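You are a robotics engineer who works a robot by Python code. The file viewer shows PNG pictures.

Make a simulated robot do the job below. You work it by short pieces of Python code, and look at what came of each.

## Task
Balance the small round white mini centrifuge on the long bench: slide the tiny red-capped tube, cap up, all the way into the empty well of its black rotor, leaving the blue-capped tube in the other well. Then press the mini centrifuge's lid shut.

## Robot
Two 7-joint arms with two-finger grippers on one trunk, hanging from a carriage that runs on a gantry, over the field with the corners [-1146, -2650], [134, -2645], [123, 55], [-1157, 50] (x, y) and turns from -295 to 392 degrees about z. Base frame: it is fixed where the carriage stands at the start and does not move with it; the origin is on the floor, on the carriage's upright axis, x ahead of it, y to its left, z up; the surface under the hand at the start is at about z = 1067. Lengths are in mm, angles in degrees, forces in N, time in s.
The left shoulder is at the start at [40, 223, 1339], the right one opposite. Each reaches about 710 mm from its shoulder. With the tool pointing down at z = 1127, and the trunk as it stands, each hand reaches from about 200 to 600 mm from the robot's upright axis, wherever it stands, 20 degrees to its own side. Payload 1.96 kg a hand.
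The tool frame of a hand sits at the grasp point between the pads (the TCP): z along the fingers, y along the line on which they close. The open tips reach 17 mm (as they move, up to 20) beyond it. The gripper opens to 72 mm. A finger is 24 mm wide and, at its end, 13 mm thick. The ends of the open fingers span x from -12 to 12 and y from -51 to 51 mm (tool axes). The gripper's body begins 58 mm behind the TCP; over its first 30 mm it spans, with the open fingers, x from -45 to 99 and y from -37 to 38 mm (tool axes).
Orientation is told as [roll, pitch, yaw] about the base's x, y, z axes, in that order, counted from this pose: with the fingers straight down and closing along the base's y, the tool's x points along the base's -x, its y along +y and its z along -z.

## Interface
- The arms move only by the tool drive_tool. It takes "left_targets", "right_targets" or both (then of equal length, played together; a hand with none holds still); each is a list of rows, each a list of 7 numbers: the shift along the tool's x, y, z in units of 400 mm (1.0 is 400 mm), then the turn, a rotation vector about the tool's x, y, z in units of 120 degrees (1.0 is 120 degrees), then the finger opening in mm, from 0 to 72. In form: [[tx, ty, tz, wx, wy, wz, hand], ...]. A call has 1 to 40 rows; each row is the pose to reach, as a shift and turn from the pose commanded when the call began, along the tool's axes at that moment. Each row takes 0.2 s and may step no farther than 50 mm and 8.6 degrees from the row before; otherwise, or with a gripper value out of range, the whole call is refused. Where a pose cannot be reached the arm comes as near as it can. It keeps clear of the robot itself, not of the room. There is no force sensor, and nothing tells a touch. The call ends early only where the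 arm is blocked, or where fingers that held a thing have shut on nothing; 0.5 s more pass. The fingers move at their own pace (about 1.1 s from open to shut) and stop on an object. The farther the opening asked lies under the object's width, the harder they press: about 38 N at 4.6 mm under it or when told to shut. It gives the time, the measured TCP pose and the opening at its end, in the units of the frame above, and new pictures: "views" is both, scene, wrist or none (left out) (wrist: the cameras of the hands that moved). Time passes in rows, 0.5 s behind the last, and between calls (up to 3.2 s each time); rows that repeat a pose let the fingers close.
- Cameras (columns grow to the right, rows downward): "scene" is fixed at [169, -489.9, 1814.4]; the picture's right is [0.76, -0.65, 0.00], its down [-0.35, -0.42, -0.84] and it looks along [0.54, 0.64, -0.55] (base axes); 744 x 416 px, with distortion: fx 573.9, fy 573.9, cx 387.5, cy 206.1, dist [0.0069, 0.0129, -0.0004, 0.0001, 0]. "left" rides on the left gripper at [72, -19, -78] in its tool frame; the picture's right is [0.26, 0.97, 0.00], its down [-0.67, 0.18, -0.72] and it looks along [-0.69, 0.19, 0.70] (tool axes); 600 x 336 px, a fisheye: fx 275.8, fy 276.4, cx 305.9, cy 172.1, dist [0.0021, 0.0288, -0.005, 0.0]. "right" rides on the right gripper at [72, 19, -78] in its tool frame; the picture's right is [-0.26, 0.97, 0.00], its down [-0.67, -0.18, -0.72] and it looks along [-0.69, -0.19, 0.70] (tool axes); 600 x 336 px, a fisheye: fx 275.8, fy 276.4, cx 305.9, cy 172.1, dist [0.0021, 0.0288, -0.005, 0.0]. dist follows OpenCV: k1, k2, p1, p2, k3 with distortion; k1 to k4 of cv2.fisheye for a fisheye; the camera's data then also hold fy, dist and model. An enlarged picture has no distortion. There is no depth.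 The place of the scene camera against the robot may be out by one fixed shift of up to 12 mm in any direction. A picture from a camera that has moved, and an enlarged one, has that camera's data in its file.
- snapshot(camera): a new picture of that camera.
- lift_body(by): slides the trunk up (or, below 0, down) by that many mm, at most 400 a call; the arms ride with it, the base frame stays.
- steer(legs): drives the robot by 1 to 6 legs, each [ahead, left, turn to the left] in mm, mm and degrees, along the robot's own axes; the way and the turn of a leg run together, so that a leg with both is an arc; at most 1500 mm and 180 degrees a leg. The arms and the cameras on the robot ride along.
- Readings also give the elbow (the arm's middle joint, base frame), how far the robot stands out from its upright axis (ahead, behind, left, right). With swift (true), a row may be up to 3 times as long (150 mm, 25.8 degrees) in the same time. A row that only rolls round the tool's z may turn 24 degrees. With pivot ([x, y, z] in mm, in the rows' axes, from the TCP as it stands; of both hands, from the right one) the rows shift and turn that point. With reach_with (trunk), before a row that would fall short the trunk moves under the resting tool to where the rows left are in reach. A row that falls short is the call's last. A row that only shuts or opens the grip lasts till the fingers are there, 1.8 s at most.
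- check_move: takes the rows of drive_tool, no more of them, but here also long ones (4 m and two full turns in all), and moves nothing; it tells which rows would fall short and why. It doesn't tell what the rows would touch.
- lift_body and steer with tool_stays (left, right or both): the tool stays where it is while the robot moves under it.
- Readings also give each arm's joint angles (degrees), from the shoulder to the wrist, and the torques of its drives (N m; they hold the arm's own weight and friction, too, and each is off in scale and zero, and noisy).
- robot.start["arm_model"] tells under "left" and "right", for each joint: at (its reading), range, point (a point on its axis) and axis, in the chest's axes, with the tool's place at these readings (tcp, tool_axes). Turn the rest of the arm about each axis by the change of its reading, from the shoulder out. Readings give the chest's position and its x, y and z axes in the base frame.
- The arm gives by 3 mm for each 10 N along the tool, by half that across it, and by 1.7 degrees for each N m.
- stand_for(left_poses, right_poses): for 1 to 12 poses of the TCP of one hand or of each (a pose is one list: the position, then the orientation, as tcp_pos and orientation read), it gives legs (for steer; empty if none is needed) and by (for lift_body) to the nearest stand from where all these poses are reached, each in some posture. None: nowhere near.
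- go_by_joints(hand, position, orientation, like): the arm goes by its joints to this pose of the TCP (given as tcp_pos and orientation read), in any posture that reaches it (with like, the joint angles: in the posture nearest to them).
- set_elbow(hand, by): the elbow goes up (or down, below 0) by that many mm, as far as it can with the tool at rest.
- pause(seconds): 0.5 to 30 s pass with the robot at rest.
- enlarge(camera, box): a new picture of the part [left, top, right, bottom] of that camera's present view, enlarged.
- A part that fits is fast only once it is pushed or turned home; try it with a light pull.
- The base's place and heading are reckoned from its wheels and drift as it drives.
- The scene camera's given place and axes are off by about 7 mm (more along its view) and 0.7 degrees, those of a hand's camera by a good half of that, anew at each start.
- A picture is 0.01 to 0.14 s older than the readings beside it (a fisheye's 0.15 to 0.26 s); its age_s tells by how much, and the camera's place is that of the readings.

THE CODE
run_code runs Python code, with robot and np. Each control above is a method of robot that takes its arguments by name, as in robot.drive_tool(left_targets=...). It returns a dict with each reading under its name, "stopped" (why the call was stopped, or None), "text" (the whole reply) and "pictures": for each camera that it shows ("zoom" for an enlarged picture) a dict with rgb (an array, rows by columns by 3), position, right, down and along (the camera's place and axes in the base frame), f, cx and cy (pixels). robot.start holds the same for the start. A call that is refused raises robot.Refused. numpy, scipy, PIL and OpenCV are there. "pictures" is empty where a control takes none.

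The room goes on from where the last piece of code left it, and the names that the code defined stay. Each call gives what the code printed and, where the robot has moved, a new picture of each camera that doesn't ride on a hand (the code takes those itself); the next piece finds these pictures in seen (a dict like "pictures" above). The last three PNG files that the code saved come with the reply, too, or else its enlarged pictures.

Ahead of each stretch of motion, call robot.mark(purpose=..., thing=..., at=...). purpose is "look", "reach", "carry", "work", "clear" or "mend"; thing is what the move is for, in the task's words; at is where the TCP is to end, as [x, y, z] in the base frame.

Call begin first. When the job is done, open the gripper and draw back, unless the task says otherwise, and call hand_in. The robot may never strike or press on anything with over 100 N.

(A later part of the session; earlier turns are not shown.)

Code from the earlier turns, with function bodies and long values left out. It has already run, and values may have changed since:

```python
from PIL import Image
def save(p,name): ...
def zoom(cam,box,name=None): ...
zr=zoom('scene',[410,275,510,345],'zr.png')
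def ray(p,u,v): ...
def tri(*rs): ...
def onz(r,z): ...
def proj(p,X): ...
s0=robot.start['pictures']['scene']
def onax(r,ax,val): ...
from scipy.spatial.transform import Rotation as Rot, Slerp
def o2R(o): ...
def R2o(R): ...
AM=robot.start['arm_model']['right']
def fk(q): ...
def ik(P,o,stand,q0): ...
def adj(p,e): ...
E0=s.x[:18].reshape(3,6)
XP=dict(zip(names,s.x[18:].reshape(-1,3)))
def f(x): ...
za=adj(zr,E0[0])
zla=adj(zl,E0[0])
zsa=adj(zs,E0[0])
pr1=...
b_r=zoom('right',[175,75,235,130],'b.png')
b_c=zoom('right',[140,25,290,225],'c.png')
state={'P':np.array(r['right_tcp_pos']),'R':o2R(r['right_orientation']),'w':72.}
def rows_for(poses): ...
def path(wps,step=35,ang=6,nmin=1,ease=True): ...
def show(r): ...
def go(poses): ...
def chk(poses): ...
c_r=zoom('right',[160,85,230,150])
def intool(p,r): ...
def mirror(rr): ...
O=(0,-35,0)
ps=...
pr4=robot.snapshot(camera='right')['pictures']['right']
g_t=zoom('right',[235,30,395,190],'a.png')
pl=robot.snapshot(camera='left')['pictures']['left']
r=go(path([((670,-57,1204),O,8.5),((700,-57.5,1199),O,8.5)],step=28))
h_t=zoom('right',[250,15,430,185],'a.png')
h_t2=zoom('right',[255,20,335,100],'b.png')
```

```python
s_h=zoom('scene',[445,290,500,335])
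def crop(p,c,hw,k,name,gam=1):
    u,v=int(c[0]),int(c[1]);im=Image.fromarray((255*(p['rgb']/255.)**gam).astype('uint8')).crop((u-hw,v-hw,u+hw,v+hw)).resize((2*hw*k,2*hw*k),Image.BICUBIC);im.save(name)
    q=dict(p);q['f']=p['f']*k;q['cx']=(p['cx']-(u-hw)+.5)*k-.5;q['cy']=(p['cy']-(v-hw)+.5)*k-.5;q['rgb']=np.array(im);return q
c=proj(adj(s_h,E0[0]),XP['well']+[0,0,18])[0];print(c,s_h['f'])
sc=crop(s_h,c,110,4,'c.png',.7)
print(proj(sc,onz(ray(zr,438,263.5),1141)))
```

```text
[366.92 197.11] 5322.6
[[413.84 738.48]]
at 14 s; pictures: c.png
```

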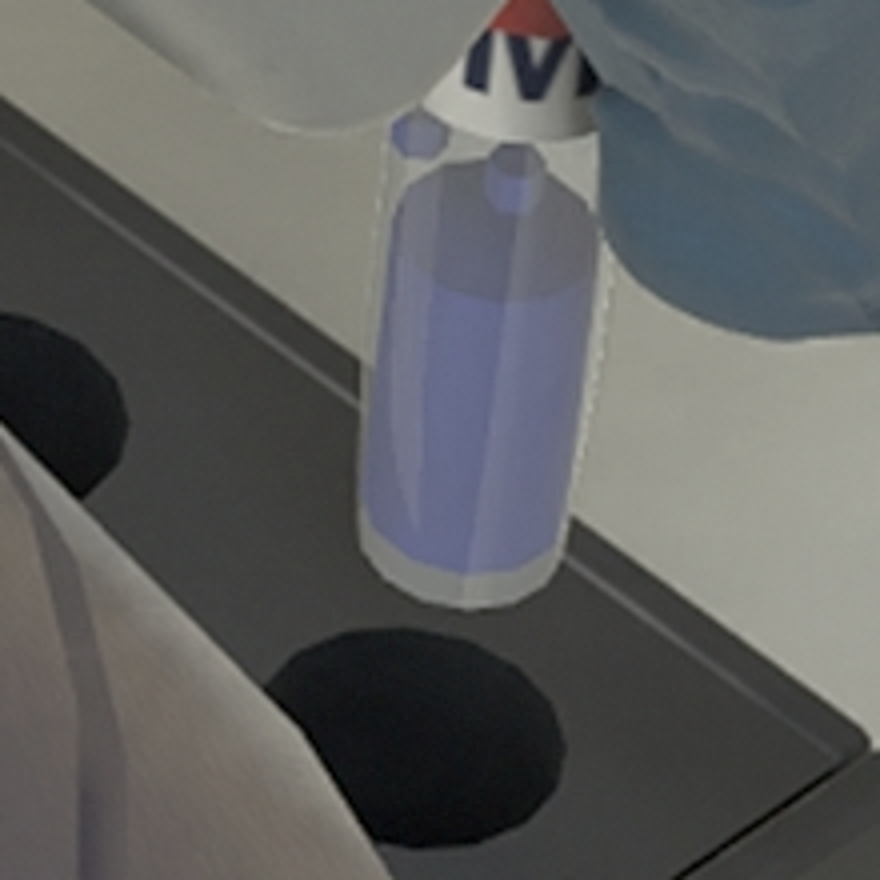

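```python
sca=adj(sc,E0[0])
W,e=tri(ray(sca,413,738),ray(h_t2,293,257));B,e2=tri(ray(sca,462,535),ray(h_t2,308.5,400));L,e3=tri(ray(sca,498,228),ray(h_t,162,355))
print(W,e,B,e2,L,e3);print('B-W',B-W,'L-B',L-B)
print('capTop',onax(ray(h_t,188,538),0,B[0]),onax(ray(h_t2,308.5,400),0,B[0]))
print('blue top',onax(ray(h_t,526,255),0,W[0]+.4),onax(ray(h_t2,293,257),0,W[0]),onax(ray(h_t,305,137),0,W[0]+.2))
```

```text
[ 705.76  -56.94 1140.33] [0.16 0.16] [ 706.91  -57.42 1151.44] [0.31 0.31] [ 706.73  -57.67 1169.62] [0.4 0.4]
B-W [ 1.15 -0.48 11.11] L-B [-0.18 -0.25 18.18]
capTop [ 706.91  -58.39 1198.16] [ 706.91  -57.59 1151.11]
blue top [ 706.16   -4.24 1167.63] [ 705.76  -56.87 1140.51] [ 705.96  -30.53 1140.36]
at 14 s; pictures: none, as the robot has not moved
```

```python
robot.mark(purpose='carry',thing='tiny red-capped tube',at=[699,-57.5,1166])
P=state['P'].copy()
r=go([(P+[-1.0,.5,-4],state['R'],8.5),(P+[-1.1,.6,-9],state['R'],8.5)])
h_t3=zoom('right',[255,30,335,110],'b.png')
s_h=zoom('scene',[445,290,500,335]);sc=crop(s_h,c,110,4,'c.png',.7)
```

```text
stopped None
time_s 14.5
right_tcp_pos [699.8, -57.4, 1188.4]
right_orientation [0.1, -34.9, 0.1]
right_width 10.2
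right_joint angles [143.9, 42.5, 31.6, 91.0, 60.8, -3.5, -18.3]
right_joint torques [10.86, -4.84, 5.2, -3.63, -0.37, 0.59, -0.03]
right_elbow [432.0, -212.0, 1415.1]
chest position [68.5, 12.9, 1264.3]
at 15 s; pictures: scene, b.png, c.png
```

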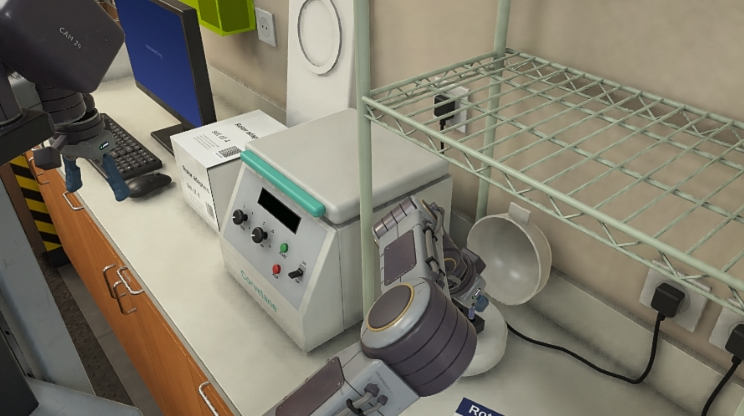

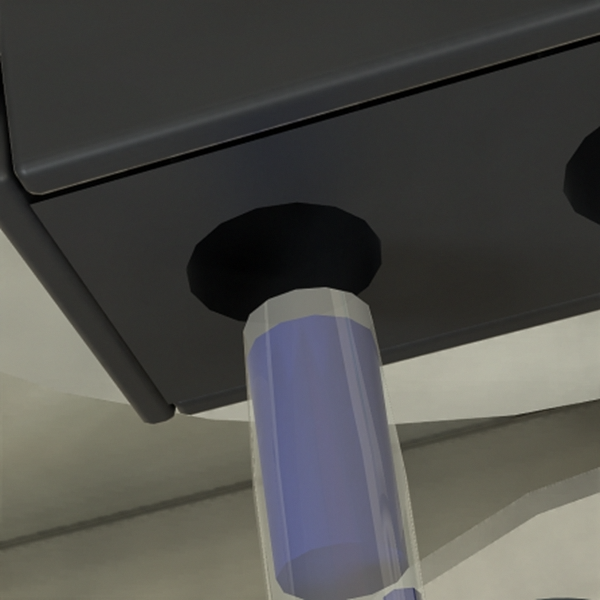

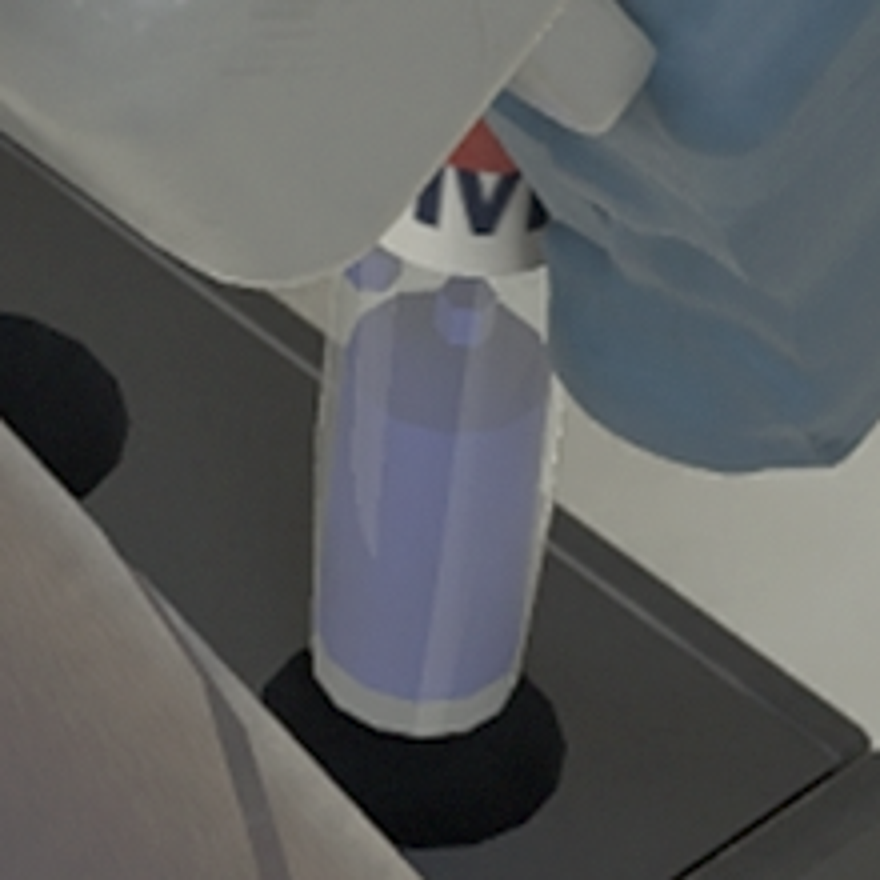

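```python
sca=adj(sc,E0[0])
W,e=tri(ray(sca,413,738),ray(h_t3,284.5,263));B,e2=tri(ray(sca,416,664),ray(h_t3,308,325))
d=B-W;print(d,e,e2)
assert np.linalg.norm(d[:2])<1.6
P=state['P'].copy();dz=d[2]+19.5
robot.mark(purpose='work',thing='tiny red-capped tube into the empty well',at=[700,-58,1166])
r=go([(P+[-d[0]*k,-d[1]*k,-dz*f],state['R'],8.5) for k,f in[(.7,.15),(.8,.4),(.8,.65),(.8,.87),(.8,1)]]);r_i=r
i_t=zoom('right',[250,40,430,200],'a.png')
s_h=zoom('scene',[435,280,505,340],'c.png')
```

```text
[0.47 0.65 4.29] [0.56 0.56] [0.1 0.1]
stopped None
time_s 15.9
right_tcp_pos [700.1, -57.1, 1165.5]
right_orientation [0.0, -34.9, 0.1]
right_width 10.2
right_joint angles [141.7, 43.6, 30.9, 92.7, 58.5, -0.6, -17.0]
right_joint torques [10.02, -4.06, 4.26, -2.5, -0.24, 0.25, 0.07]
right_elbow [436.2, -214.0, 1406.0]
chest position [68.8, 12.8, 1264.4]
at 16 s; pictures: scene, a.png, c.png
```

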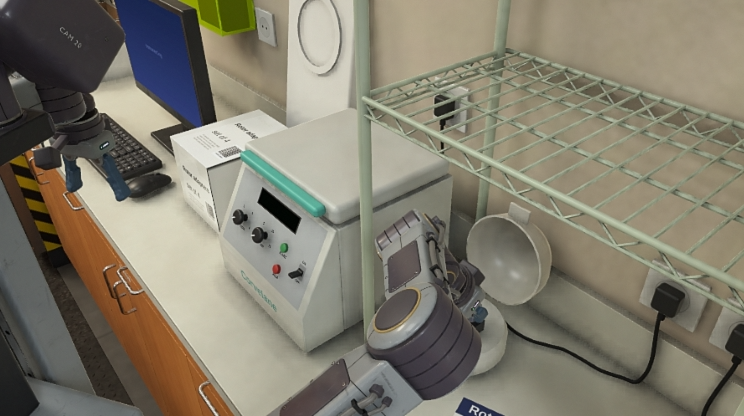

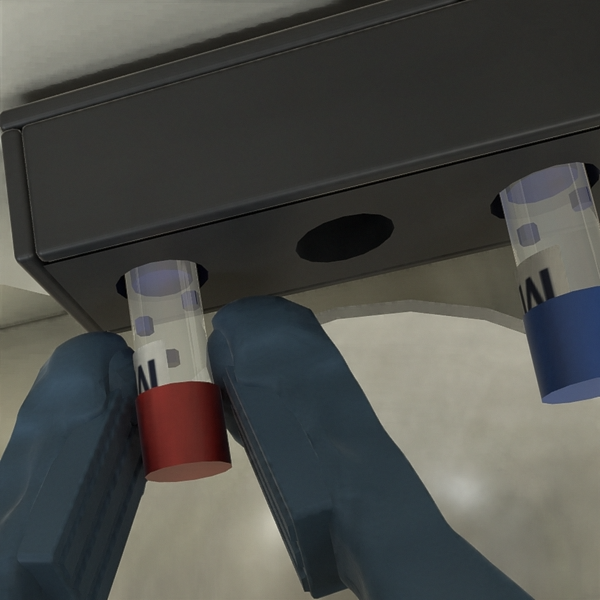

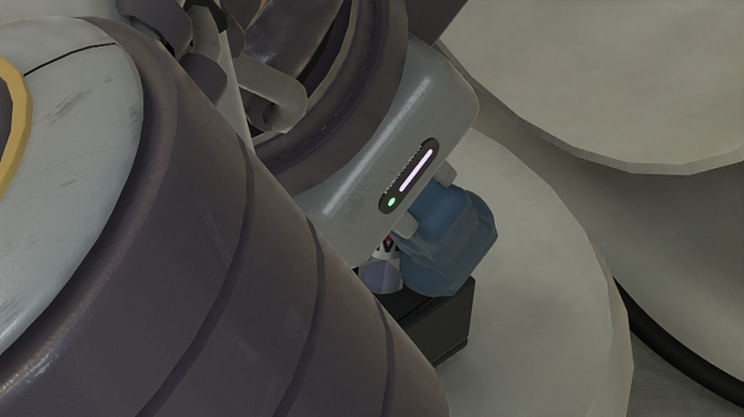

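```python
w=onz(ray(i_t,162,280),1140.3);hb=onz(ray(i_t,345,238),1140.3);print(w,hb)
x=705.7
print('red',onax(ray(i_t,189,471),0,x),'blue',onax(ray(i_t,587,388),0,x+.4),'well',onax(ray(i_t,162,280),0,x))
print('cap lower near edge',onax(ray(i_t,181,382),0,x-6),onax(ray(i_t,572,291),0,x-5.6))
print('tab',tri(ray(b_c,200,563),ray(zla,445,59)),tri(ray(b_c,264,574),ray(zla,380,25)),tri(ray(b_c,211,531),ray(zla,430,103)),tri(ray(b_c,275,541),ray(zla,365,67)))
```

```text
[ 703.41  -55.69 1140.3 ] [ 703.86  -29.83 1140.3 ]
red [ 705.7   -56.51 1167.71] blue [ 706.1    -4.05 1166.73] well [ 705.7   -56.09 1139.25]
cap lower near edge [ 699.7   -54.67 1156.77] [ 700.1    -4.86 1155.64]
tab (array([ 832.62,  -50.88, 1290.31]), array([1.28, 1.28])) (array([ 833.9 ,  -11.8 , 1289.26]), array([0.94, 0.94])) (array([ 825.77,  -51.37, 1269.15]), array([1.03, 1.03])) (array([ 827.06,  -11.47, 1267.51]), array([1.37, 1.37]))
at 16 s; pictures: none, as the robot has not moved
```

```python
P=state['P'].copy()
robot.mark(purpose='work',thing='tiny red-capped tube into the empty well',at=[700,-57,1164.5])
r=go([(P+[0,0,-1],state['R'],8.5),(P+[0,0,-1],state['R'],24)])
j_t=zoom('right',[260,40,450,200],'a.png')
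```

```text
stopped None
time_s 16.7
right_tcp_pos [699.1, -56.2, 1163.1]
right_orientation [0.0, -34.9, 0.2]
right_width 23.8
right_joint angles [141.4, 43.7, 30.8, 92.9, 58.3, -0.3, -16.9]
right_joint torques [11.83, -4.68, 5.2, -3.24, -0.25, 0.51, 0.02]
right_elbow [437.7, -218.4, 1403.4]
chest position [68.5, 12.9, 1264.3]
at 17 s; pictures: scene, a.png
```

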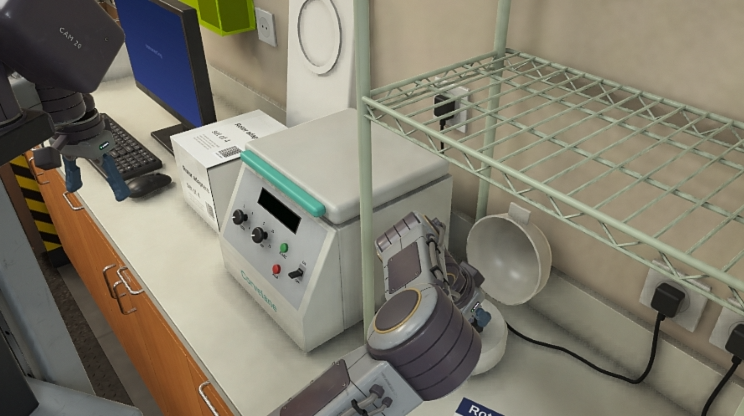

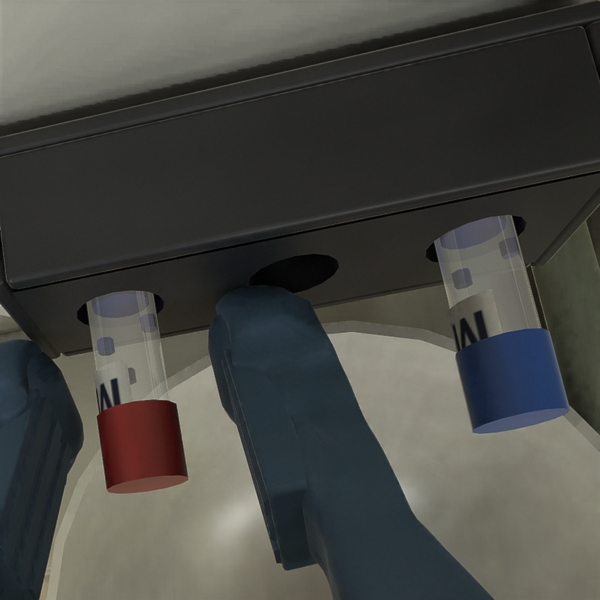

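```python
x=704.5
print('red',onax(ray(j_t,147,484),0,x)-onax(ray(j_t,120,309),0,x),'blue',onax(ray(j_t,520,421),0,x)-onax(ray(j_t,476,240),0,x))
wp=[((700,-57,1205),O,24),((735,-40,1295),(0,-52,0),12),((790,-31,1322),(0,-60,0),4),((828,-31,1321),(0,-60,0),4),((844,-31,1297),(0,-51,0),4)]
ps=path(wp,step=30);t=chk(ps)
q=np.array(r['right_joint angles']);stand=(68.5,12.9,1264.3,33.3)
for P,R,w in ps:
    q,e,pts=ik(P,R2o(R),stand,q);print(P.round(0),R2o(R).round(0),q.round(0),round(e,1),'elbow',pts[3].round(0),'j5',pts[4].round(0),'wr',pts[5].round(0),'tip',(P+R@[12,0,20]).round(0))
```

```text
red [ 0.   -0.1  28.21] blue [ 0.   -0.24 27.06]
every row is in reach
[ 699.  -57. 1180.] [  0. -35.   0.] [144.  43.  31.  92.  60.  -2. -18.] 0.0 elbow [ 432. -216. 1411.] j5 [ 558.  -57. 1377.] wr [ 599.  -57. 1321.] tip [ 700.  -57. 1156.]
[ 700.  -57. 1208.] [  0. -35.   0.] [146.  41.  32.  89.  62.  -6. -19.] 0.0 elbow [ 425. -212. 1421.] j5 [ 556.  -54. 1402.] wr [ 601.  -57. 1349.] tip [ 702.  -57. 1184.]
[ 706.  -54. 1236.] [  0. -38.   0.] [148.  40.  32.  87.  63.  -6. -20.] 0.0 elbow [ 419. -209. 1430.] j5 [ 551.  -51. 1422.] wr [ 599.  -54. 1373.] tip [ 708.  -54. 1213.]
[ 716.  -48. 1265.] [  0. -44.   0.] [150.  38.  32.  86.  63.  -3. -20.] 0.0 elbow [ 413. -205. 1438.] j5 [ 545.  -47. 1436.] wr [ 596.  -48. 1389.] tip [ 721.  -48. 1242.]
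[ 729.  -42. 1288.] [  0. -50.   0.] [150.  36.  32.  85.  61.   1. -21.] 0.0 elbow [ 411. -199. 1442.] j5 [ 544.  -42. 1444.] wr [ 597.  -42. 1399.] tip [ 737.  -42. 1266.]
[ 747.  -37. 1306.] [  0. -55.   0.] [149.  35.  32.  81.  58.   3. -22.] 0.0 elbow [ 413. -191. 1442.] j5 [ 551.  -38. 1448.] wr [ 606.  -37. 1405.] tip [ 757.  -37. 1284.]
[ 774.  -32. 1319.] [  0. -59.   0.] [145.  32.  31.  73.  53.   4. -25.] 0.0 elbow [ 419. -175. 1438.] j5 [ 569.  -34. 1448.] wr [ 626.  -32. 1408.] tip [ 785.  -32. 1299.]
[ 803.  -31. 1322.] [  0. -60.   0.] [140.  30.  30.  62.  49.   0. -28.] 0.0 elbow [ 430. -155. 1426.] j5 [ 594.  -31. 1443.] wr [ 653.  -31. 1408.] tip [ 815.  -31. 1301.]
[ 829.  -31. 1321.] [  0. -60.   0.] [133.  26.  29.  49.  46.  -6. -31.] 0.0 elbow [ 441. -132. 1410.] j5 [ 617.  -27. 1437.] wr [ 680.  -31. 1407.] tip [ 841.  -31. 1300.]
[ 842.  -31. 1308.] [  0. -55.   0.] [125.  21.  24.  33.  44. -20. -31.] 0.0 elbow [ 450. -101. 1387.] j5 [ 635.  -19. 1427.] wr [ 700.  -31. 1407.] tip [ 851.  -31. 1287.]
[ 844.  -31. 1297.] [  0. -51.   0.] [120.  17.  15.  24.  40. -33. -27.] 0.0 elbow [ 456.  -84. 1367.] j5 [ 643.  -14. 1416.] wr [ 710.  -31. 1406.] tip [ 852.  -31. 1275.]
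at 17 s; pictures: scene
```

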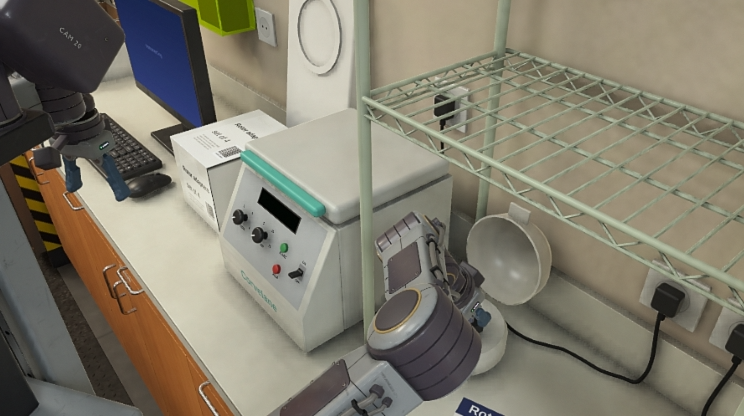

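```python
s0a=adj(s0,E0[0])
j5=np.array([321.3,-149.4,1628.5])
for nm,uv in [('knob top',(231,72)),('housing top',(233,86)),('housing near top edge',(264,113)),('near bottom edge',(270,193))]:
    o,d=ray(s0a,*uv)
    X,e=tri((o,d),(j5,np.array([-0.0798,0.0143,0.9967])));print(nm,X-j5,e)
wr=np.array([389.5,-160.7,1634.1])
o,d=ray(s0a,330,57);print('j6 radius',np.linalg.norm(np.cross(wr-o,d)))
o,d=ray(s0a,262,58);print('cable',onax((o,d),1,-150)-j5)
# rail from scene + right camera view (two planes)
def plane(p,a,b):
    o,d1=ray(p,*a);_,d2=ray(p,*b);n=np.cross(d1,d2);n/=np.linalg.norm(n);return n,n@o
for nm,sa_,sb,ra,rb in [('low',(370,262),(650,405),(0,236),(150,288)),('top',(370,237),(720,405),(0,270),(140,322))]:
    n1,c1=plane(zsa,sa_,sb);n2,c2=plane(pr1,ra,rb)
    print(nm,np.linalg.solve(np.array([n1,n2,[0,1,0]]),[c1,c2,-40]))
def fkall(q):
    R=np.eye(3);t=np.zeros(3);pts=[];axs=[]
    for i in range(7):
        p=np.array(AM['point'][i]);a=np.array(AM['axis'][i]);a=a/np.linalg.norm(a)
        pts.append(R@p+t);axs.append(R@a)
        Ri=Rot.from_rotvec(a*np.radians(q[i]-AM['at'][i])).as_matrix()
        t=R@(p-Ri@p)+t;R=R@Ri
    return np.array(pts),np.array(axs)
def sim(ps,q=None,stand=stand):
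    q=np.array(r['right_joint angles']) if q is None else q
    for P,R,w in ps:
        q,e,pts=ik(P,R2o(R),stand,q);a=abs(fkall(q)[1][4][2])
        top=pts[4][2]+max(42*a+35*np.sqrt(1-a*a),60*a+8)
        print(P.round(0),R2o(R).round(0),q.round(0),round(e,1),'el',pts[3].round(0),'j5',pts[4].round(0),'top',round(top),'wr',pts[5].round(0),'tip',(P+R@[12,0,20]).round(0))
wp=[((700,-57,1205),O,24),((735,-40,1285),(0,-60,0),12),((790,-31,1317),(0,-75,0),4),((828,-31,1317),(0,-73,0),4),((843,-31,1297),(0,-54,0),4)]
ps=path(wp,step=30);sim(ps)
z=zoom('scene',[350,180,520,350],'c.png')
```

```text
knob top [-2.97  0.39 44.43] [0.63 0.63]
housing top [-2.6   0.42 34.96] [0.21 0.21]
housing near top edge [ 6.34 -3.23 13.14] [8.12 8.12]
near bottom edge [  7.91  -2.4  -51.17] [4.14 4.14]
j6 radius 34.55654947588805
cable [20.29 -0.6  48.94]
low [ 583.21  -40.   1494.28]
top [ 578.45  -40.   1516.91]
[ 699.  -57. 1181.] [  0. -35.   0.] [144.  43.  31.  92.  60.  -2. -18.] 0.0 el [ 431. -216. 1411.] j5 [ 558.  -57. 1378.] top 1430 wr [ 600.  -57. 1322.] tip [ 700.  -57. 1157.]
[ 700.  -57. 1208.] [  0. -35.   0.] [146.  41.  32.  89.  62.  -6. -19.] 0.0 el [ 425. -212. 1421.] j5 [ 556.  -54. 1402.] top 1455 wr [ 601.  -57. 1349.] tip [ 702.  -57. 1184.]
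[ 704.  -55. 1229.] [  0. -38.   0.] [148.  40.  32.  89.  63.  -6. -20.] 0.0 el [ 420. -211. 1428.] j5 [ 551.  -52. 1417.] top 1470 wr [ 598.  -55. 1366.] tip [ 707.  -55. 1206.]
[ 711.  -51. 1249.] [  0. -44.   0.] [149.  40.  32.  90.  62.  -0. -19.] 0.0 el [ 416. -212. 1433.] j5 [ 543.  -50. 1423.] top 1477 wr [ 591.  -51. 1373.] tip [ 716.  -51. 1226.]
[ 721.  -46. 1266.] [  0. -51.   0.] [150.  40.  32.  92.  60.   7. -17.] 0.0 el [ 413. -212. 1435.] j5 [ 537.  -48. 1423.] top 1477 wr [ 586.  -46. 1374.] tip [ 729.  -46. 1244.]
[ 732.  -41. 1281.] [  0. -59.   0.] [150.  39.  31.  92.  58.  14. -17.] 0.0 el [ 413. -210. 1437.] j5 [ 535.  -46. 1420.] top 1475 wr [ 585.  -41. 1372.] tip [ 743.  -41. 1261.]
[ 747.  -37. 1297.] [  0. -65.   0.] [150.  38.  30.  91.  54.  20. -17.] 0.0 el [ 414. -206. 1436.] j5 [ 540.  -44. 1417.] top 1471 wr [ 590.  -37. 1369.] tip [ 760.  -37. 1278.]
[ 769.  -33. 1312.] [  0. -72.   0.] [147.  37.  29.  88.  48.  26. -19.] 0.0 el [ 419. -198. 1433.] j5 [ 553.  -42. 1410.] top 1464 wr [ 604.  -33. 1364.] tip [ 784.  -33. 1294.]
[ 794.  -31. 1317.] [  0. -75.   0.] [143.  35.  28.  81.  43.  25. -22.] 0.0 el [ 427. -186. 1426.] j5 [ 573.  -42. 1405.] top 1459 wr [ 627.  -31. 1362.] tip [ 810.  -31. 1300.]
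[ 825.  -31. 1317.] [  0. -73.   0.] [137.  33.  28.  68.  39.  18. -26.] 0.0 el [ 439. -166. 1414.] j5 [ 602.  -41. 1404.] top 1458 wr [ 659.  -31. 1366.] tip [ 841.  -31. 1300.]
[ 834.  -31. 1316.] [  0. -70.   0.] [135.  31.  29.  62.  40.  12. -28.] 0.0 el [ 443. -155. 1409.] j5 [ 612.  -38. 1408.] top 1463 wr [ 671.  -31. 1373.] tip [ 849.  -31. 1298.]
[ 840.  -31. 1310.] [  0. -65.   0.] [132.  29.  29.  54.  41.   3. -30.] 0.0 el [ 446. -141. 1403.] j5 [ 621.  -33. 1415.] top 1469 wr [ 683.  -31. 1383.] tip [ 853.  -31. 1291.]
[ 843.  -31. 1302.] [  0. -58.   0.] [127.  24.  28.  41.  44. -10. -32.] 0.0 el [ 450. -117. 1392.] j5 [ 632.  -25. 1420.] top 1477 wr [ 696.  -31. 1393.] tip [ 853.  -31. 1281.]
[ 843.  -31. 1297.] [  0. -54.   0.] [124.  21.  24.  32.  45. -20. -32.] 0.0 el [ 453.  -99. 1381.] j5 [ 638.  -18. 1420.] top 1479 wr [ 703.  -31. 1399.] tip [ 852.  -31. 1276.]
at 17 s; pictures: c.png
```

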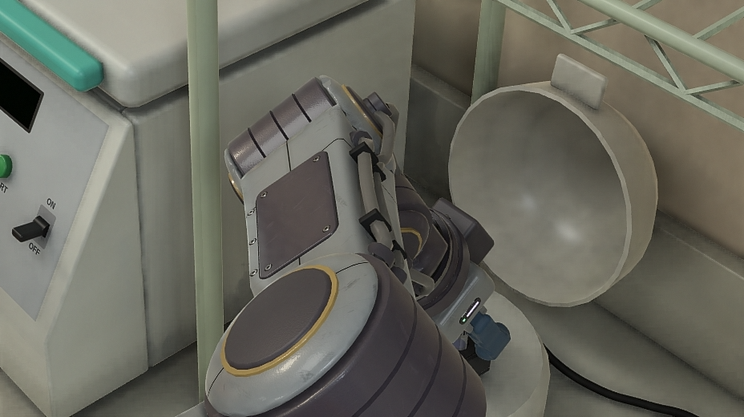

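```python
robot.mark(purpose='reach',thing="mini centrifuge's lid",at=[842,-31,1297])
wp=[((699,-57,1198),(0,-36,0),24),((722,-43,1262),(0,-59,0),14),((785,-31,1316),(0,-76,0),4)]
r=go(path(wp,step=32,ang=6.5));r_l=r
pr5=robot.snapshot(camera='right')['pictures']['right']
Image.fromarray(pr5['rgb']).resize((1500,840),Image.LANCZOS).save('r1.png')
k_s=zoom('scene',[400,170,570,350],'c.png')
ps=path([((828,-31,1316),(0,-74,0),4),((842,-31,1297),(0,-56,0),4)],step=25);sim(ps)
```

```text
stopped None
time_s 19.3
right_tcp_pos [786.9, -29.6, 1314.0]
right_orientation [-0.2, -75.8, 0.1]
right_width 4.3
right_joint angles [144.3, 35.6, 27.2, 83.7, 43.6, 27.7, -20.5]
right_joint torques [12.6, -4.82, 4.78, -4.36, -0.52, 0.83, 0.02]
right_elbow [425.0, -188.5, 1429.8]
chest position [68.5, 12.9, 1264.3]
[ 800.  -31. 1316.] [  0. -76.   0.] [142.  35.  27.  79.  41.  26. -23.] 0.0 el [ 429. -183. 1424.] j5 [ 579.  -43. 1401.] top 1455 wr [ 632.  -31. 1358.] tip [ 817.  -31. 1299.]
[ 824.  -31. 1316.] [  0. -75.   0.] [138.  33.  27.  70.  38.  20. -26.] 0.0 el [ 438. -167. 1415.] j5 [ 600.  -41. 1400.] top 1455 wr [ 657.  -31. 1362.] tip [ 840.  -31. 1299.]
[ 833.  -31. 1315.] [  0. -72.   0.] [136.  32.  28.  64.  38.  15. -27.] 0.0 el [ 442. -158. 1410.] j5 [ 609.  -39. 1404.] top 1458 wr [ 668.  -31. 1368.] tip [ 848.  -31. 1297.]
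[ 839.  -31. 1310.] [  0. -67.   0.] [133.  29.  28.  57.  40.   7. -28.] 0.0 el [ 445. -146. 1405.] j5 [ 618.  -35. 1410.] top 1465 wr [ 679.  -31. 1377.] tip [ 852.  -31. 1291.]
[ 842.  -31. 1302.] [  0. -60.   0.] [129.  26.  28.  46.  43.  -6. -30.] 0.0 el [ 449. -126. 1397.] j5 [ 629.  -27. 1417.] top 1473 wr [ 692.  -31. 1388.] tip [ 853.  -31. 1281.]
[ 842.  -31. 1297.] [  0. -56.   0.] [126.  23.  27.  38.  44. -14. -32.] 0.0 el [ 451. -111. 1388.] j5 [ 635.  -22. 1419.] top 1477 wr [ 699.  -31. 1394.] tip [ 852.  -31. 1276.]
at 19 s; pictures: scene, r1.png, c.png
```

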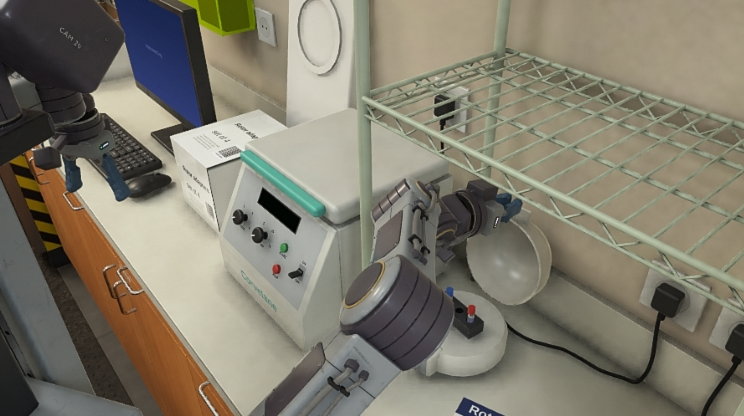

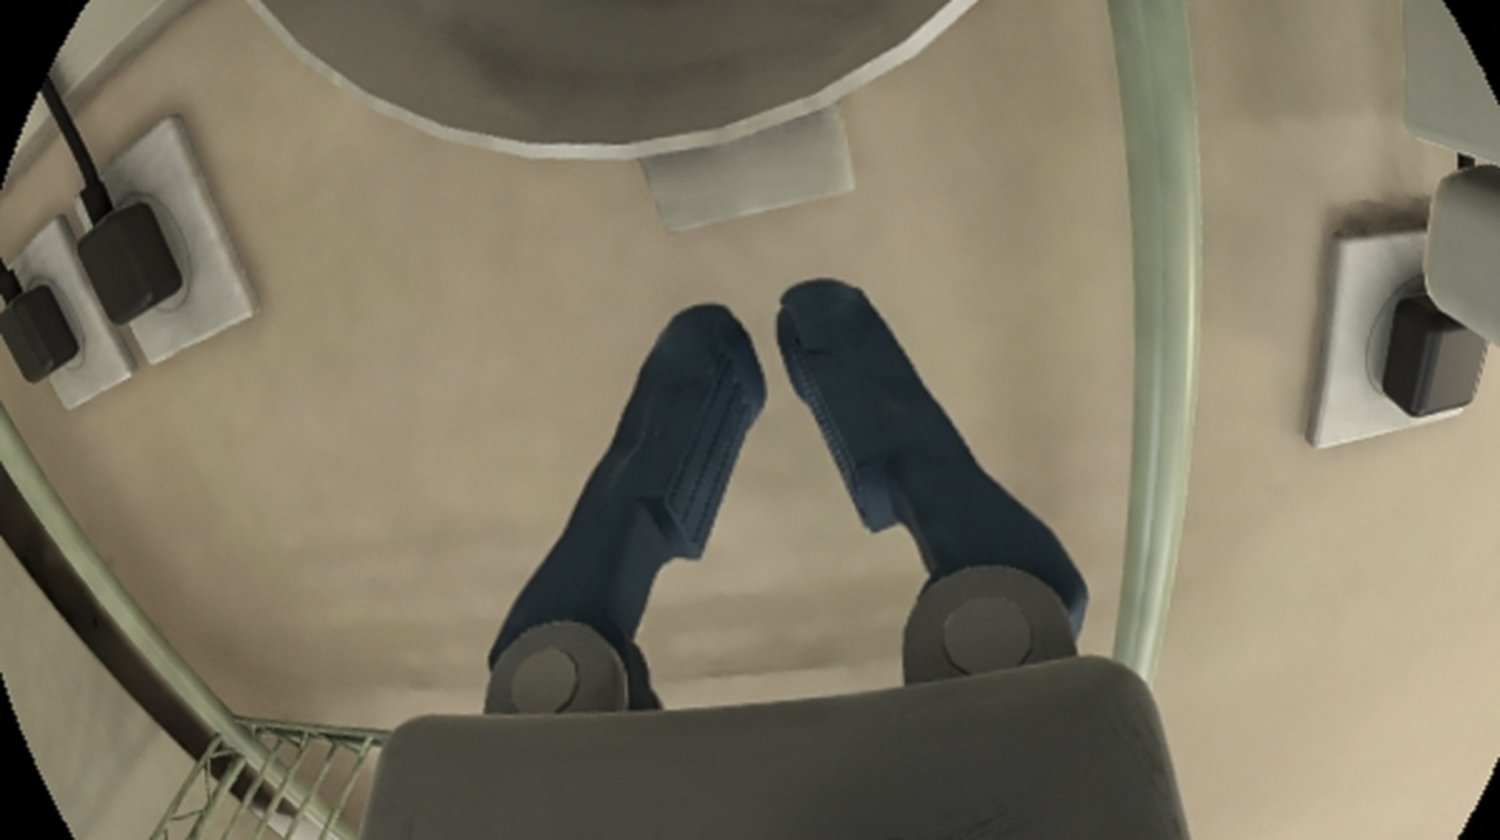

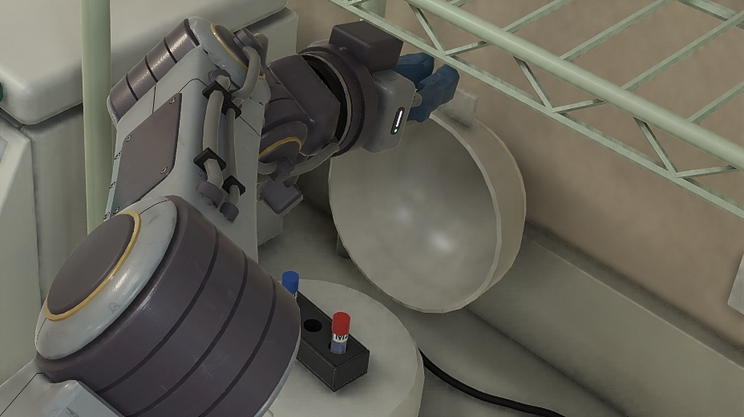

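```python
zr2=zoom('scene',[425,277,505,339],'c.png')
print('tab',tri(ray(pr5,668/2.5,233/2.5),ray(zla,441,62)),tri(ray(pr5,856/2.5,188/2.5),ray(zla,376,27)))
print(onax(ray(pr5,668/2.5,233/2.5),0,828),onax(ray(pr5,856/2.5,188/2.5),0,828))
```

```text
tab (array([ 829.89,  -49.55, 1293.  ]), array([2.23, 2.23])) (array([ 829.63,  -10.58, 1292.79]), array([2.63, 2.63]))
[ 828.    -47.37 1294.09] [ 828.     -8.47 1294.02]
at 19 s; pictures: c.png
```

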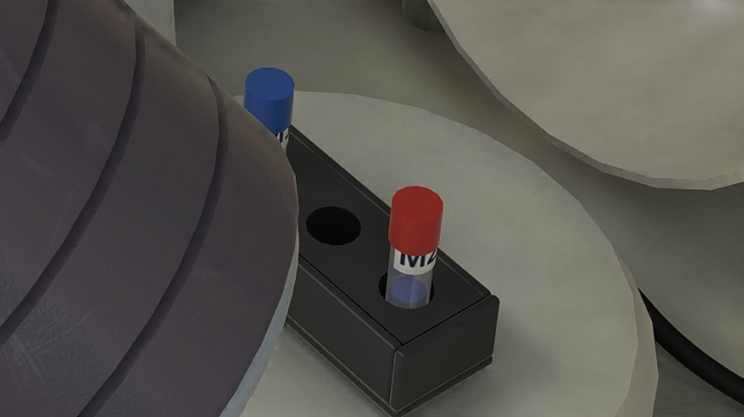

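```python
z2a=adj(zr2,E0[0])
Rr=tri(ray(z2a,417,201),ray(j_t,147,484));Bb=tri(ray(z2a,269.5,82),ray(j_t,520,421));Ww=tri(ray(z2a,406,289),ray(j_t,120,309));Hh=tri(ray(z2a,333,225),ray(j_t,295,274))
print(Rr,Bb,Ww,Hh)
print(onz(ray(z2a,406,289),1141.7),onz(ray(z2a,333,225),1141.7),onz(ray(za,438,263.5),1141.7),onz(ray(za,368,211.5),1141.7))
print(onz(ray(z2a,417,201),1169),onz(ray(z2a,269.5,82),1169),onz(ray(za,306,87),1169))
```

```text
(array([ 703.37,  -57.09, 1169.26]), array([0.35, 0.35])) (array([ 706.02,   -4.64, 1169.55]), array([0.92, 0.92])) (array([ 703.01,  -57.08, 1141.21]), array([0.62, 0.62])) (array([ 705.47,  -30.17, 1141.  ]), array([0.77, 0.77]))
[ 702.02  -58.04 1141.7 ] [ 704.32  -31.55 1141.7 ] [ 704.51  -57.96 1141.7 ] [ 704.4   -31.75 1141.7 ]
[ 703.32  -57.31 1169.  ] [ 706.28   -5.35 1169.  ] [ 704.51   -5.16 1169.  ]
at 19 s; pictures: none, as the robot has not moved
```

```python
H=np.array([786.7,-29.5,1116.]);off=np.array([-1.5,-1.3,2.0])
def tcp_for(phi,rad,th):
    C=H+rad*np.array([-np.cos(np.radians(phi)),0,np.sin(np.radians(phi))])
    return (C-o2R((0,-th,0))@np.array([7,0,15.])+off,(0,-th,0),4)
hook=[((828,-31,1317),(0,-74,0),4),tcp_for(111,177,57)]
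pull=[tcp_for(98,173,61),tcp_for(85,172,64),tcp_for(74,172,62),tcp_for(64,172,55),tcp_for(54,172,47),tcp_for(46,172,41)]
p1=path(hook,step=25)
sv=dict(state);state.update(P=p1[-1][0],R=p1[-1][1]);p2=path(pull,step=16,ang=4);state.update(sv)
sim(p1+p2);t=chk(p1+p2)
```

```text
[ 800.  -31. 1317.] [  0. -76.   0.] [142.  35.  27.  79.  41.  26. -23.] 0.0 el [ 429. -183. 1424.] j5 [ 578.  -43. 1401.] top 1455 wr [ 632.  -31. 1359.] tip [ 816.  -31. 1300.]
[ 823.  -31. 1317.] [  0. -75.   0.] [138.  33.  27.  70.  38.  20. -25.] 0.0 el [ 438. -168. 1415.] j5 [ 599.  -41. 1401.] top 1455 wr [ 657.  -31. 1363.] tip [ 840.  -31. 1300.]
[ 832.  -31. 1316.] [  0. -72.   0.] [136.  32.  28.  65.  38.  15. -27.] 0.0 el [ 441. -159. 1411.] j5 [ 608.  -39. 1404.] top 1459 wr [ 667.  -31. 1368.] tip [ 847.  -31. 1299.]
[ 837.  -31. 1311.] [  0. -68.   0.] [134.  30.  28.  58.  40.   8. -28.] 0.0 el [ 444. -148. 1407.] j5 [ 616.  -35. 1410.] top 1465 wr [ 677.  -31. 1376.] tip [ 851.  -31. 1292.]
[ 840.  -31. 1302.] [  0. -61.   0.] [130.  27.  28.  49.  43.  -4. -30.] 0.0 el [ 448. -131. 1399.] j5 [ 626.  -29. 1417.] top 1472 wr [ 688.  -31. 1386.] tip [ 851.  -31. 1282.]
[ 840.  -31. 1297.] [  0. -57.   0.] [128.  24.  28.  42.  44. -11. -31.] 0.0 el [ 450. -118. 1393.] j5 [ 632.  -24. 1419.] top 1476 wr [ 695.  -31. 1391.] tip [ 850.  -31. 1276.]
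[ 832.  -31. 1299.] [  0. -58.   0.] [131.  26.  28.  48.  45.  -7. -30.] 0.0 el [ 446. -129. 1402.] j5 [ 624.  -27. 1421.] top 1477 wr [ 686.  -31. 1391.] tip [ 843.  -31. 1278.]
[ 817.  -31. 1301.] [  0. -59.   0.] [135.  29.  29.  58.  46.  -1. -28.] 0.0 el [ 439. -147. 1415.] j5 [ 608.  -30. 1424.] top 1479 wr [ 669.  -31. 1390.] tip [ 828.  -31. 1281.]
[ 802.  -31. 1303.] [  0. -61.   0.] [139.  31.  29.  67.  47.   4. -25.] 0.0 el [ 432. -161. 1423.] j5 [ 593.  -33. 1425.] top 1480 wr [ 651.  -31. 1387.] tip [ 814.  -31. 1282.]
[ 787.  -31. 1303.] [  0. -62.   0.] [143.  33.  29.  74.  49.   9. -23.] 0.0 el [ 426. -174. 1430.] j5 [ 578.  -35. 1424.] top 1479 wr [ 634.  -31. 1383.] tip [ 799.  -31. 1283.]
[ 772.  -31. 1302.] [  0. -64.   0.] [146.  34.  29.  81.  50.  13. -20.] 0.0 el [ 420. -184. 1435.] j5 [ 563.  -36. 1423.] top 1477 wr [ 617.  -31. 1380.] tip [ 785.  -31. 1283.]
[ 757.  -31. 1302.] [  0. -64.   0.] [148.  35.  29.  86.  52.  15. -18.] 0.0 el [ 415. -192. 1439.] j5 [ 549.  -36. 1423.] top 1477 wr [ 601.  -31. 1378.] tip [ 770.  -31. 1283.]
[ 742.  -31. 1300.] [  0. -63.   0.] [150.  36.  29.  90.  55.  16. -16.] 0.0 el [ 410. -198. 1443.] j5 [ 536.  -36. 1424.] top 1478 wr [ 587.  -31. 1378.] tip [ 754.  -31. 1280.]
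[ 727.  -31. 1296.] [  0. -62.   0.] [152.  36.  30.  94.  57.  15. -13.] 0.0 el [ 406. -202. 1446.] j5 [ 524.  -35. 1425.] top 1480 wr [ 574.  -31. 1378.] tip [ 739.  -31. 1276.]
[ 712.  -31. 1292.] [  0. -58.   0.] [153.  36.  31.  96.  60.  12. -12.] 0.0 el [ 402. -205. 1449.] j5 [ 515.  -34. 1430.] top 1484 wr [ 565.  -31. 1382.] tip [ 723.  -31. 1271.]
[ 699.  -31. 1286.] [  0. -54.   0.] [154.  36.  32.  97.  62.   8. -11.] 0.0 el [ 399. -207. 1451.] j5 [ 508.  -33. 1434.] top 1489 wr [ 559.  -31. 1387.] tip [ 708.  -31. 1264.]
[ 688.  -31. 1279.] [  0. -50.   0.] [155.  36.  32.  98.  64.   4. -11.] 0.0 el [ 398. -208. 1452.] j5 [ 504.  -32. 1437.] top 1492 wr [ 554.  -31. 1389.] tip [ 696.  -31. 1257.]
[ 677.  -31. 1272.] [  0. -47.   0.] [155.  36.  33.  98.  65.   0. -10.] 0.0 el [ 397. -208. 1453.] j5 [ 501.  -31. 1438.] top 1493 wr [ 551.  -31. 1390.] tip [ 683.  -31. 1249.]
[ 666.  -31. 1263.] [  0. -43.   0.] [155.  37.  34.  99.  67.  -3. -10.] 0.0 el [ 398. -209. 1452.] j5 [ 499.  -30. 1438.] top 1492 wr [ 549.  -31. 1389.] tip [ 671.  -31. 1240.]
[ 661.  -31. 1258.] [  0. -41.   0.] [155.  37.  34.  99.  67.  -5. -10.] 0.0 el [ 398. -209. 1452.] j5 [ 498.  -30. 1437.] top 1491 wr [ 548.  -31. 1388.] tip [ 665.  -31. 1235.]
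every row is in reach
at 19 s; pictures: scene
```

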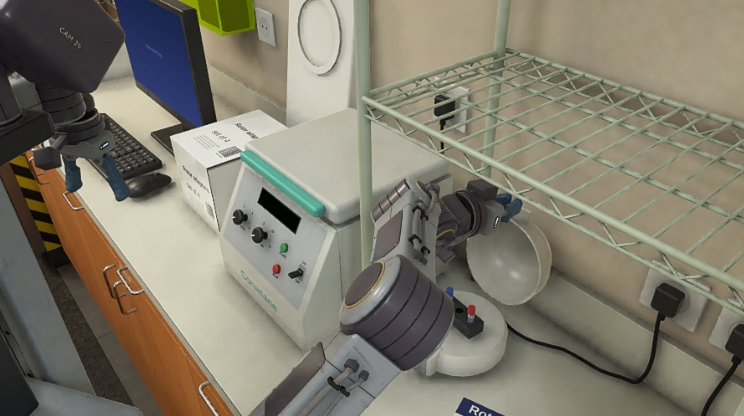

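```python
robot.mark(purpose='reach',thing="mini centrifuge's lid",at=[841,-30,1296])
r=go(p1)
k_t=zoom('right',[225,60,405,220],'a.png')
k_s=zoom('scene',[400,150,590,350],'c.png')
```

```text
stopped None
time_s 21.1
right_tcp_pos [840.3, -30.1, 1295.6]
right_orientation [-0.2, -56.9, 0.3]
right_width 4.3
right_joint angles [126.9, 24.4, 27.9, 41.6, 44.2, -10.7, -31.5]
right_joint torques [14.49, -3.78, 2.05, -5.28, -0.72, 0.62, 0.0]
right_elbow [449.5, -115.9, 1392.9]
chest position [68.5, 12.9, 1264.3]
at 21 s; pictures: scene, a.png, c.png
```

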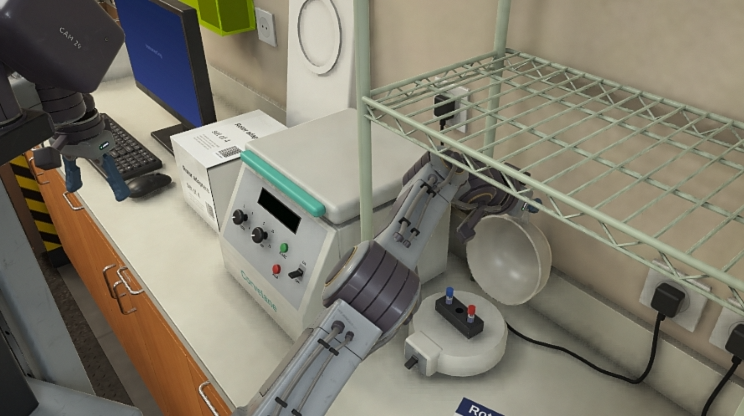

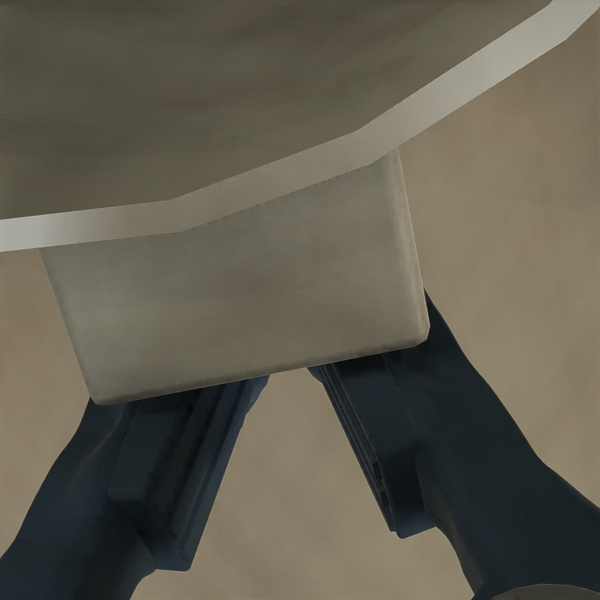

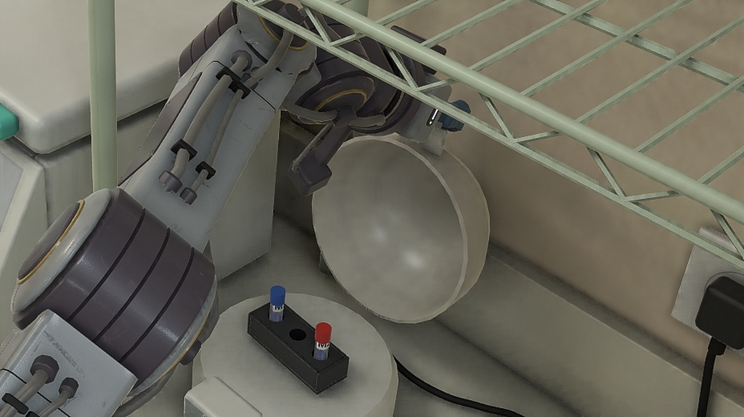

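```python
robot.mark(purpose='work',thing="mini centrifuge's lid",at=[662,-30,1256])
pull=[tcp_for(98,173,62),tcp_for(85,172,65),tcp_for(76,172,63)]
r=go(path(pull,step=16,ang=4))
k_t=zoom('right',[205,20,425,220],'a.png')
k_s=zoom('scene',[400,190,570,380],'c.png')
```

```text
stopped None
time_s 23.4
right_tcp_pos [734.2, -30.7, 1296.3]
right_orientation [0.0, -63.1, 0.2]
right_width 3.8
right_joint angles [149.5, 37.9, 32.8, 92.3, 57.7, 18.2, -15.9]
right_joint torques [10.4, -4.78, 4.44, -4.0, -0.22, 0.61, 0.02]
right_elbow [415.4, -204.1, 1436.4]
chest position [68.6, 12.9, 1263.9]
at 23 s; pictures: scene, a.png, c.png
```

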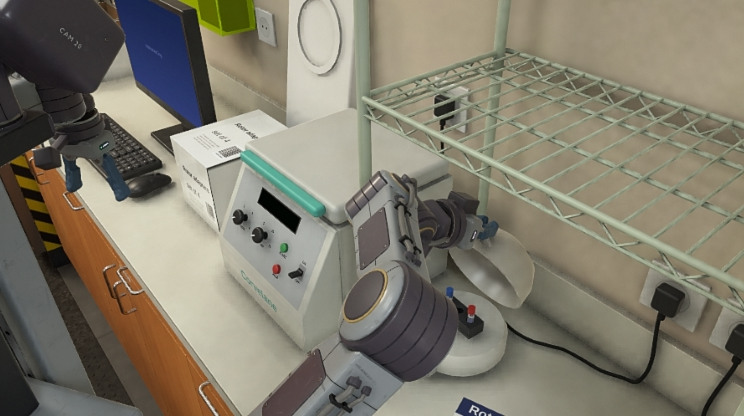

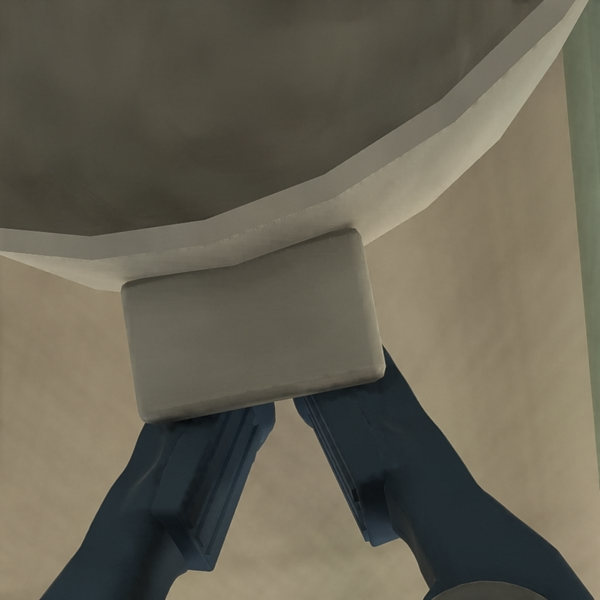

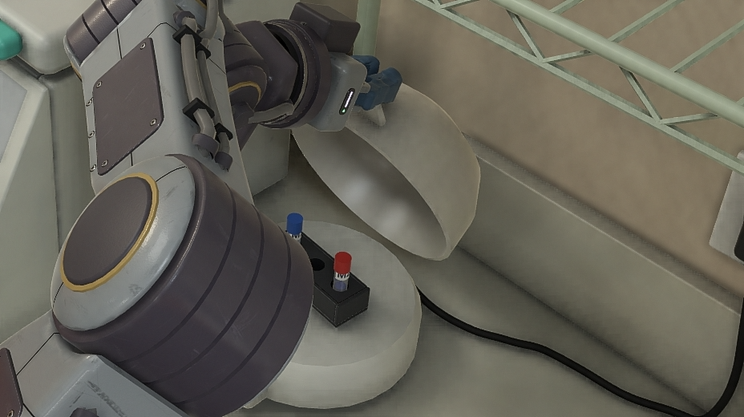

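```python
robot.mark(purpose='work',thing="mini centrifuge's lid",at=[635,-30,1220])
pull=[tcp_for(64,172,55),tcp_for(54,172.5,47),tcp_for(43,173,40),tcp_for(31,174,34)]
r=go(path(pull,step=16,ang=4))
pr6=robot.snapshot(camera='right')['pictures']['right']
Image.fromarray(pr6['rgb']).resize((1500,840),Image.LANCZOS).save('r1.png')
k_s=zoom('scene',[400,230,570,390],'c.png')
```

```text
stopped None
time_s 25.8
right_tcp_pos [635.0, -30.6, 1222.5]
right_orientation [0.0, -33.7, 0.1]
right_width 3.8
right_joint angles [151.9, 40.0, 37.4, 103.8, 70.3, -7.0, -7.0]
right_joint torques [9.58, -3.95, 4.97, -3.79, -0.08, 0.42, -0.03]
right_elbow [411.5, -217.6, 1436.6]
chest position [68.5, 12.9, 1263.9]
at 26 s; pictures: scene, r1.png, c.png
```

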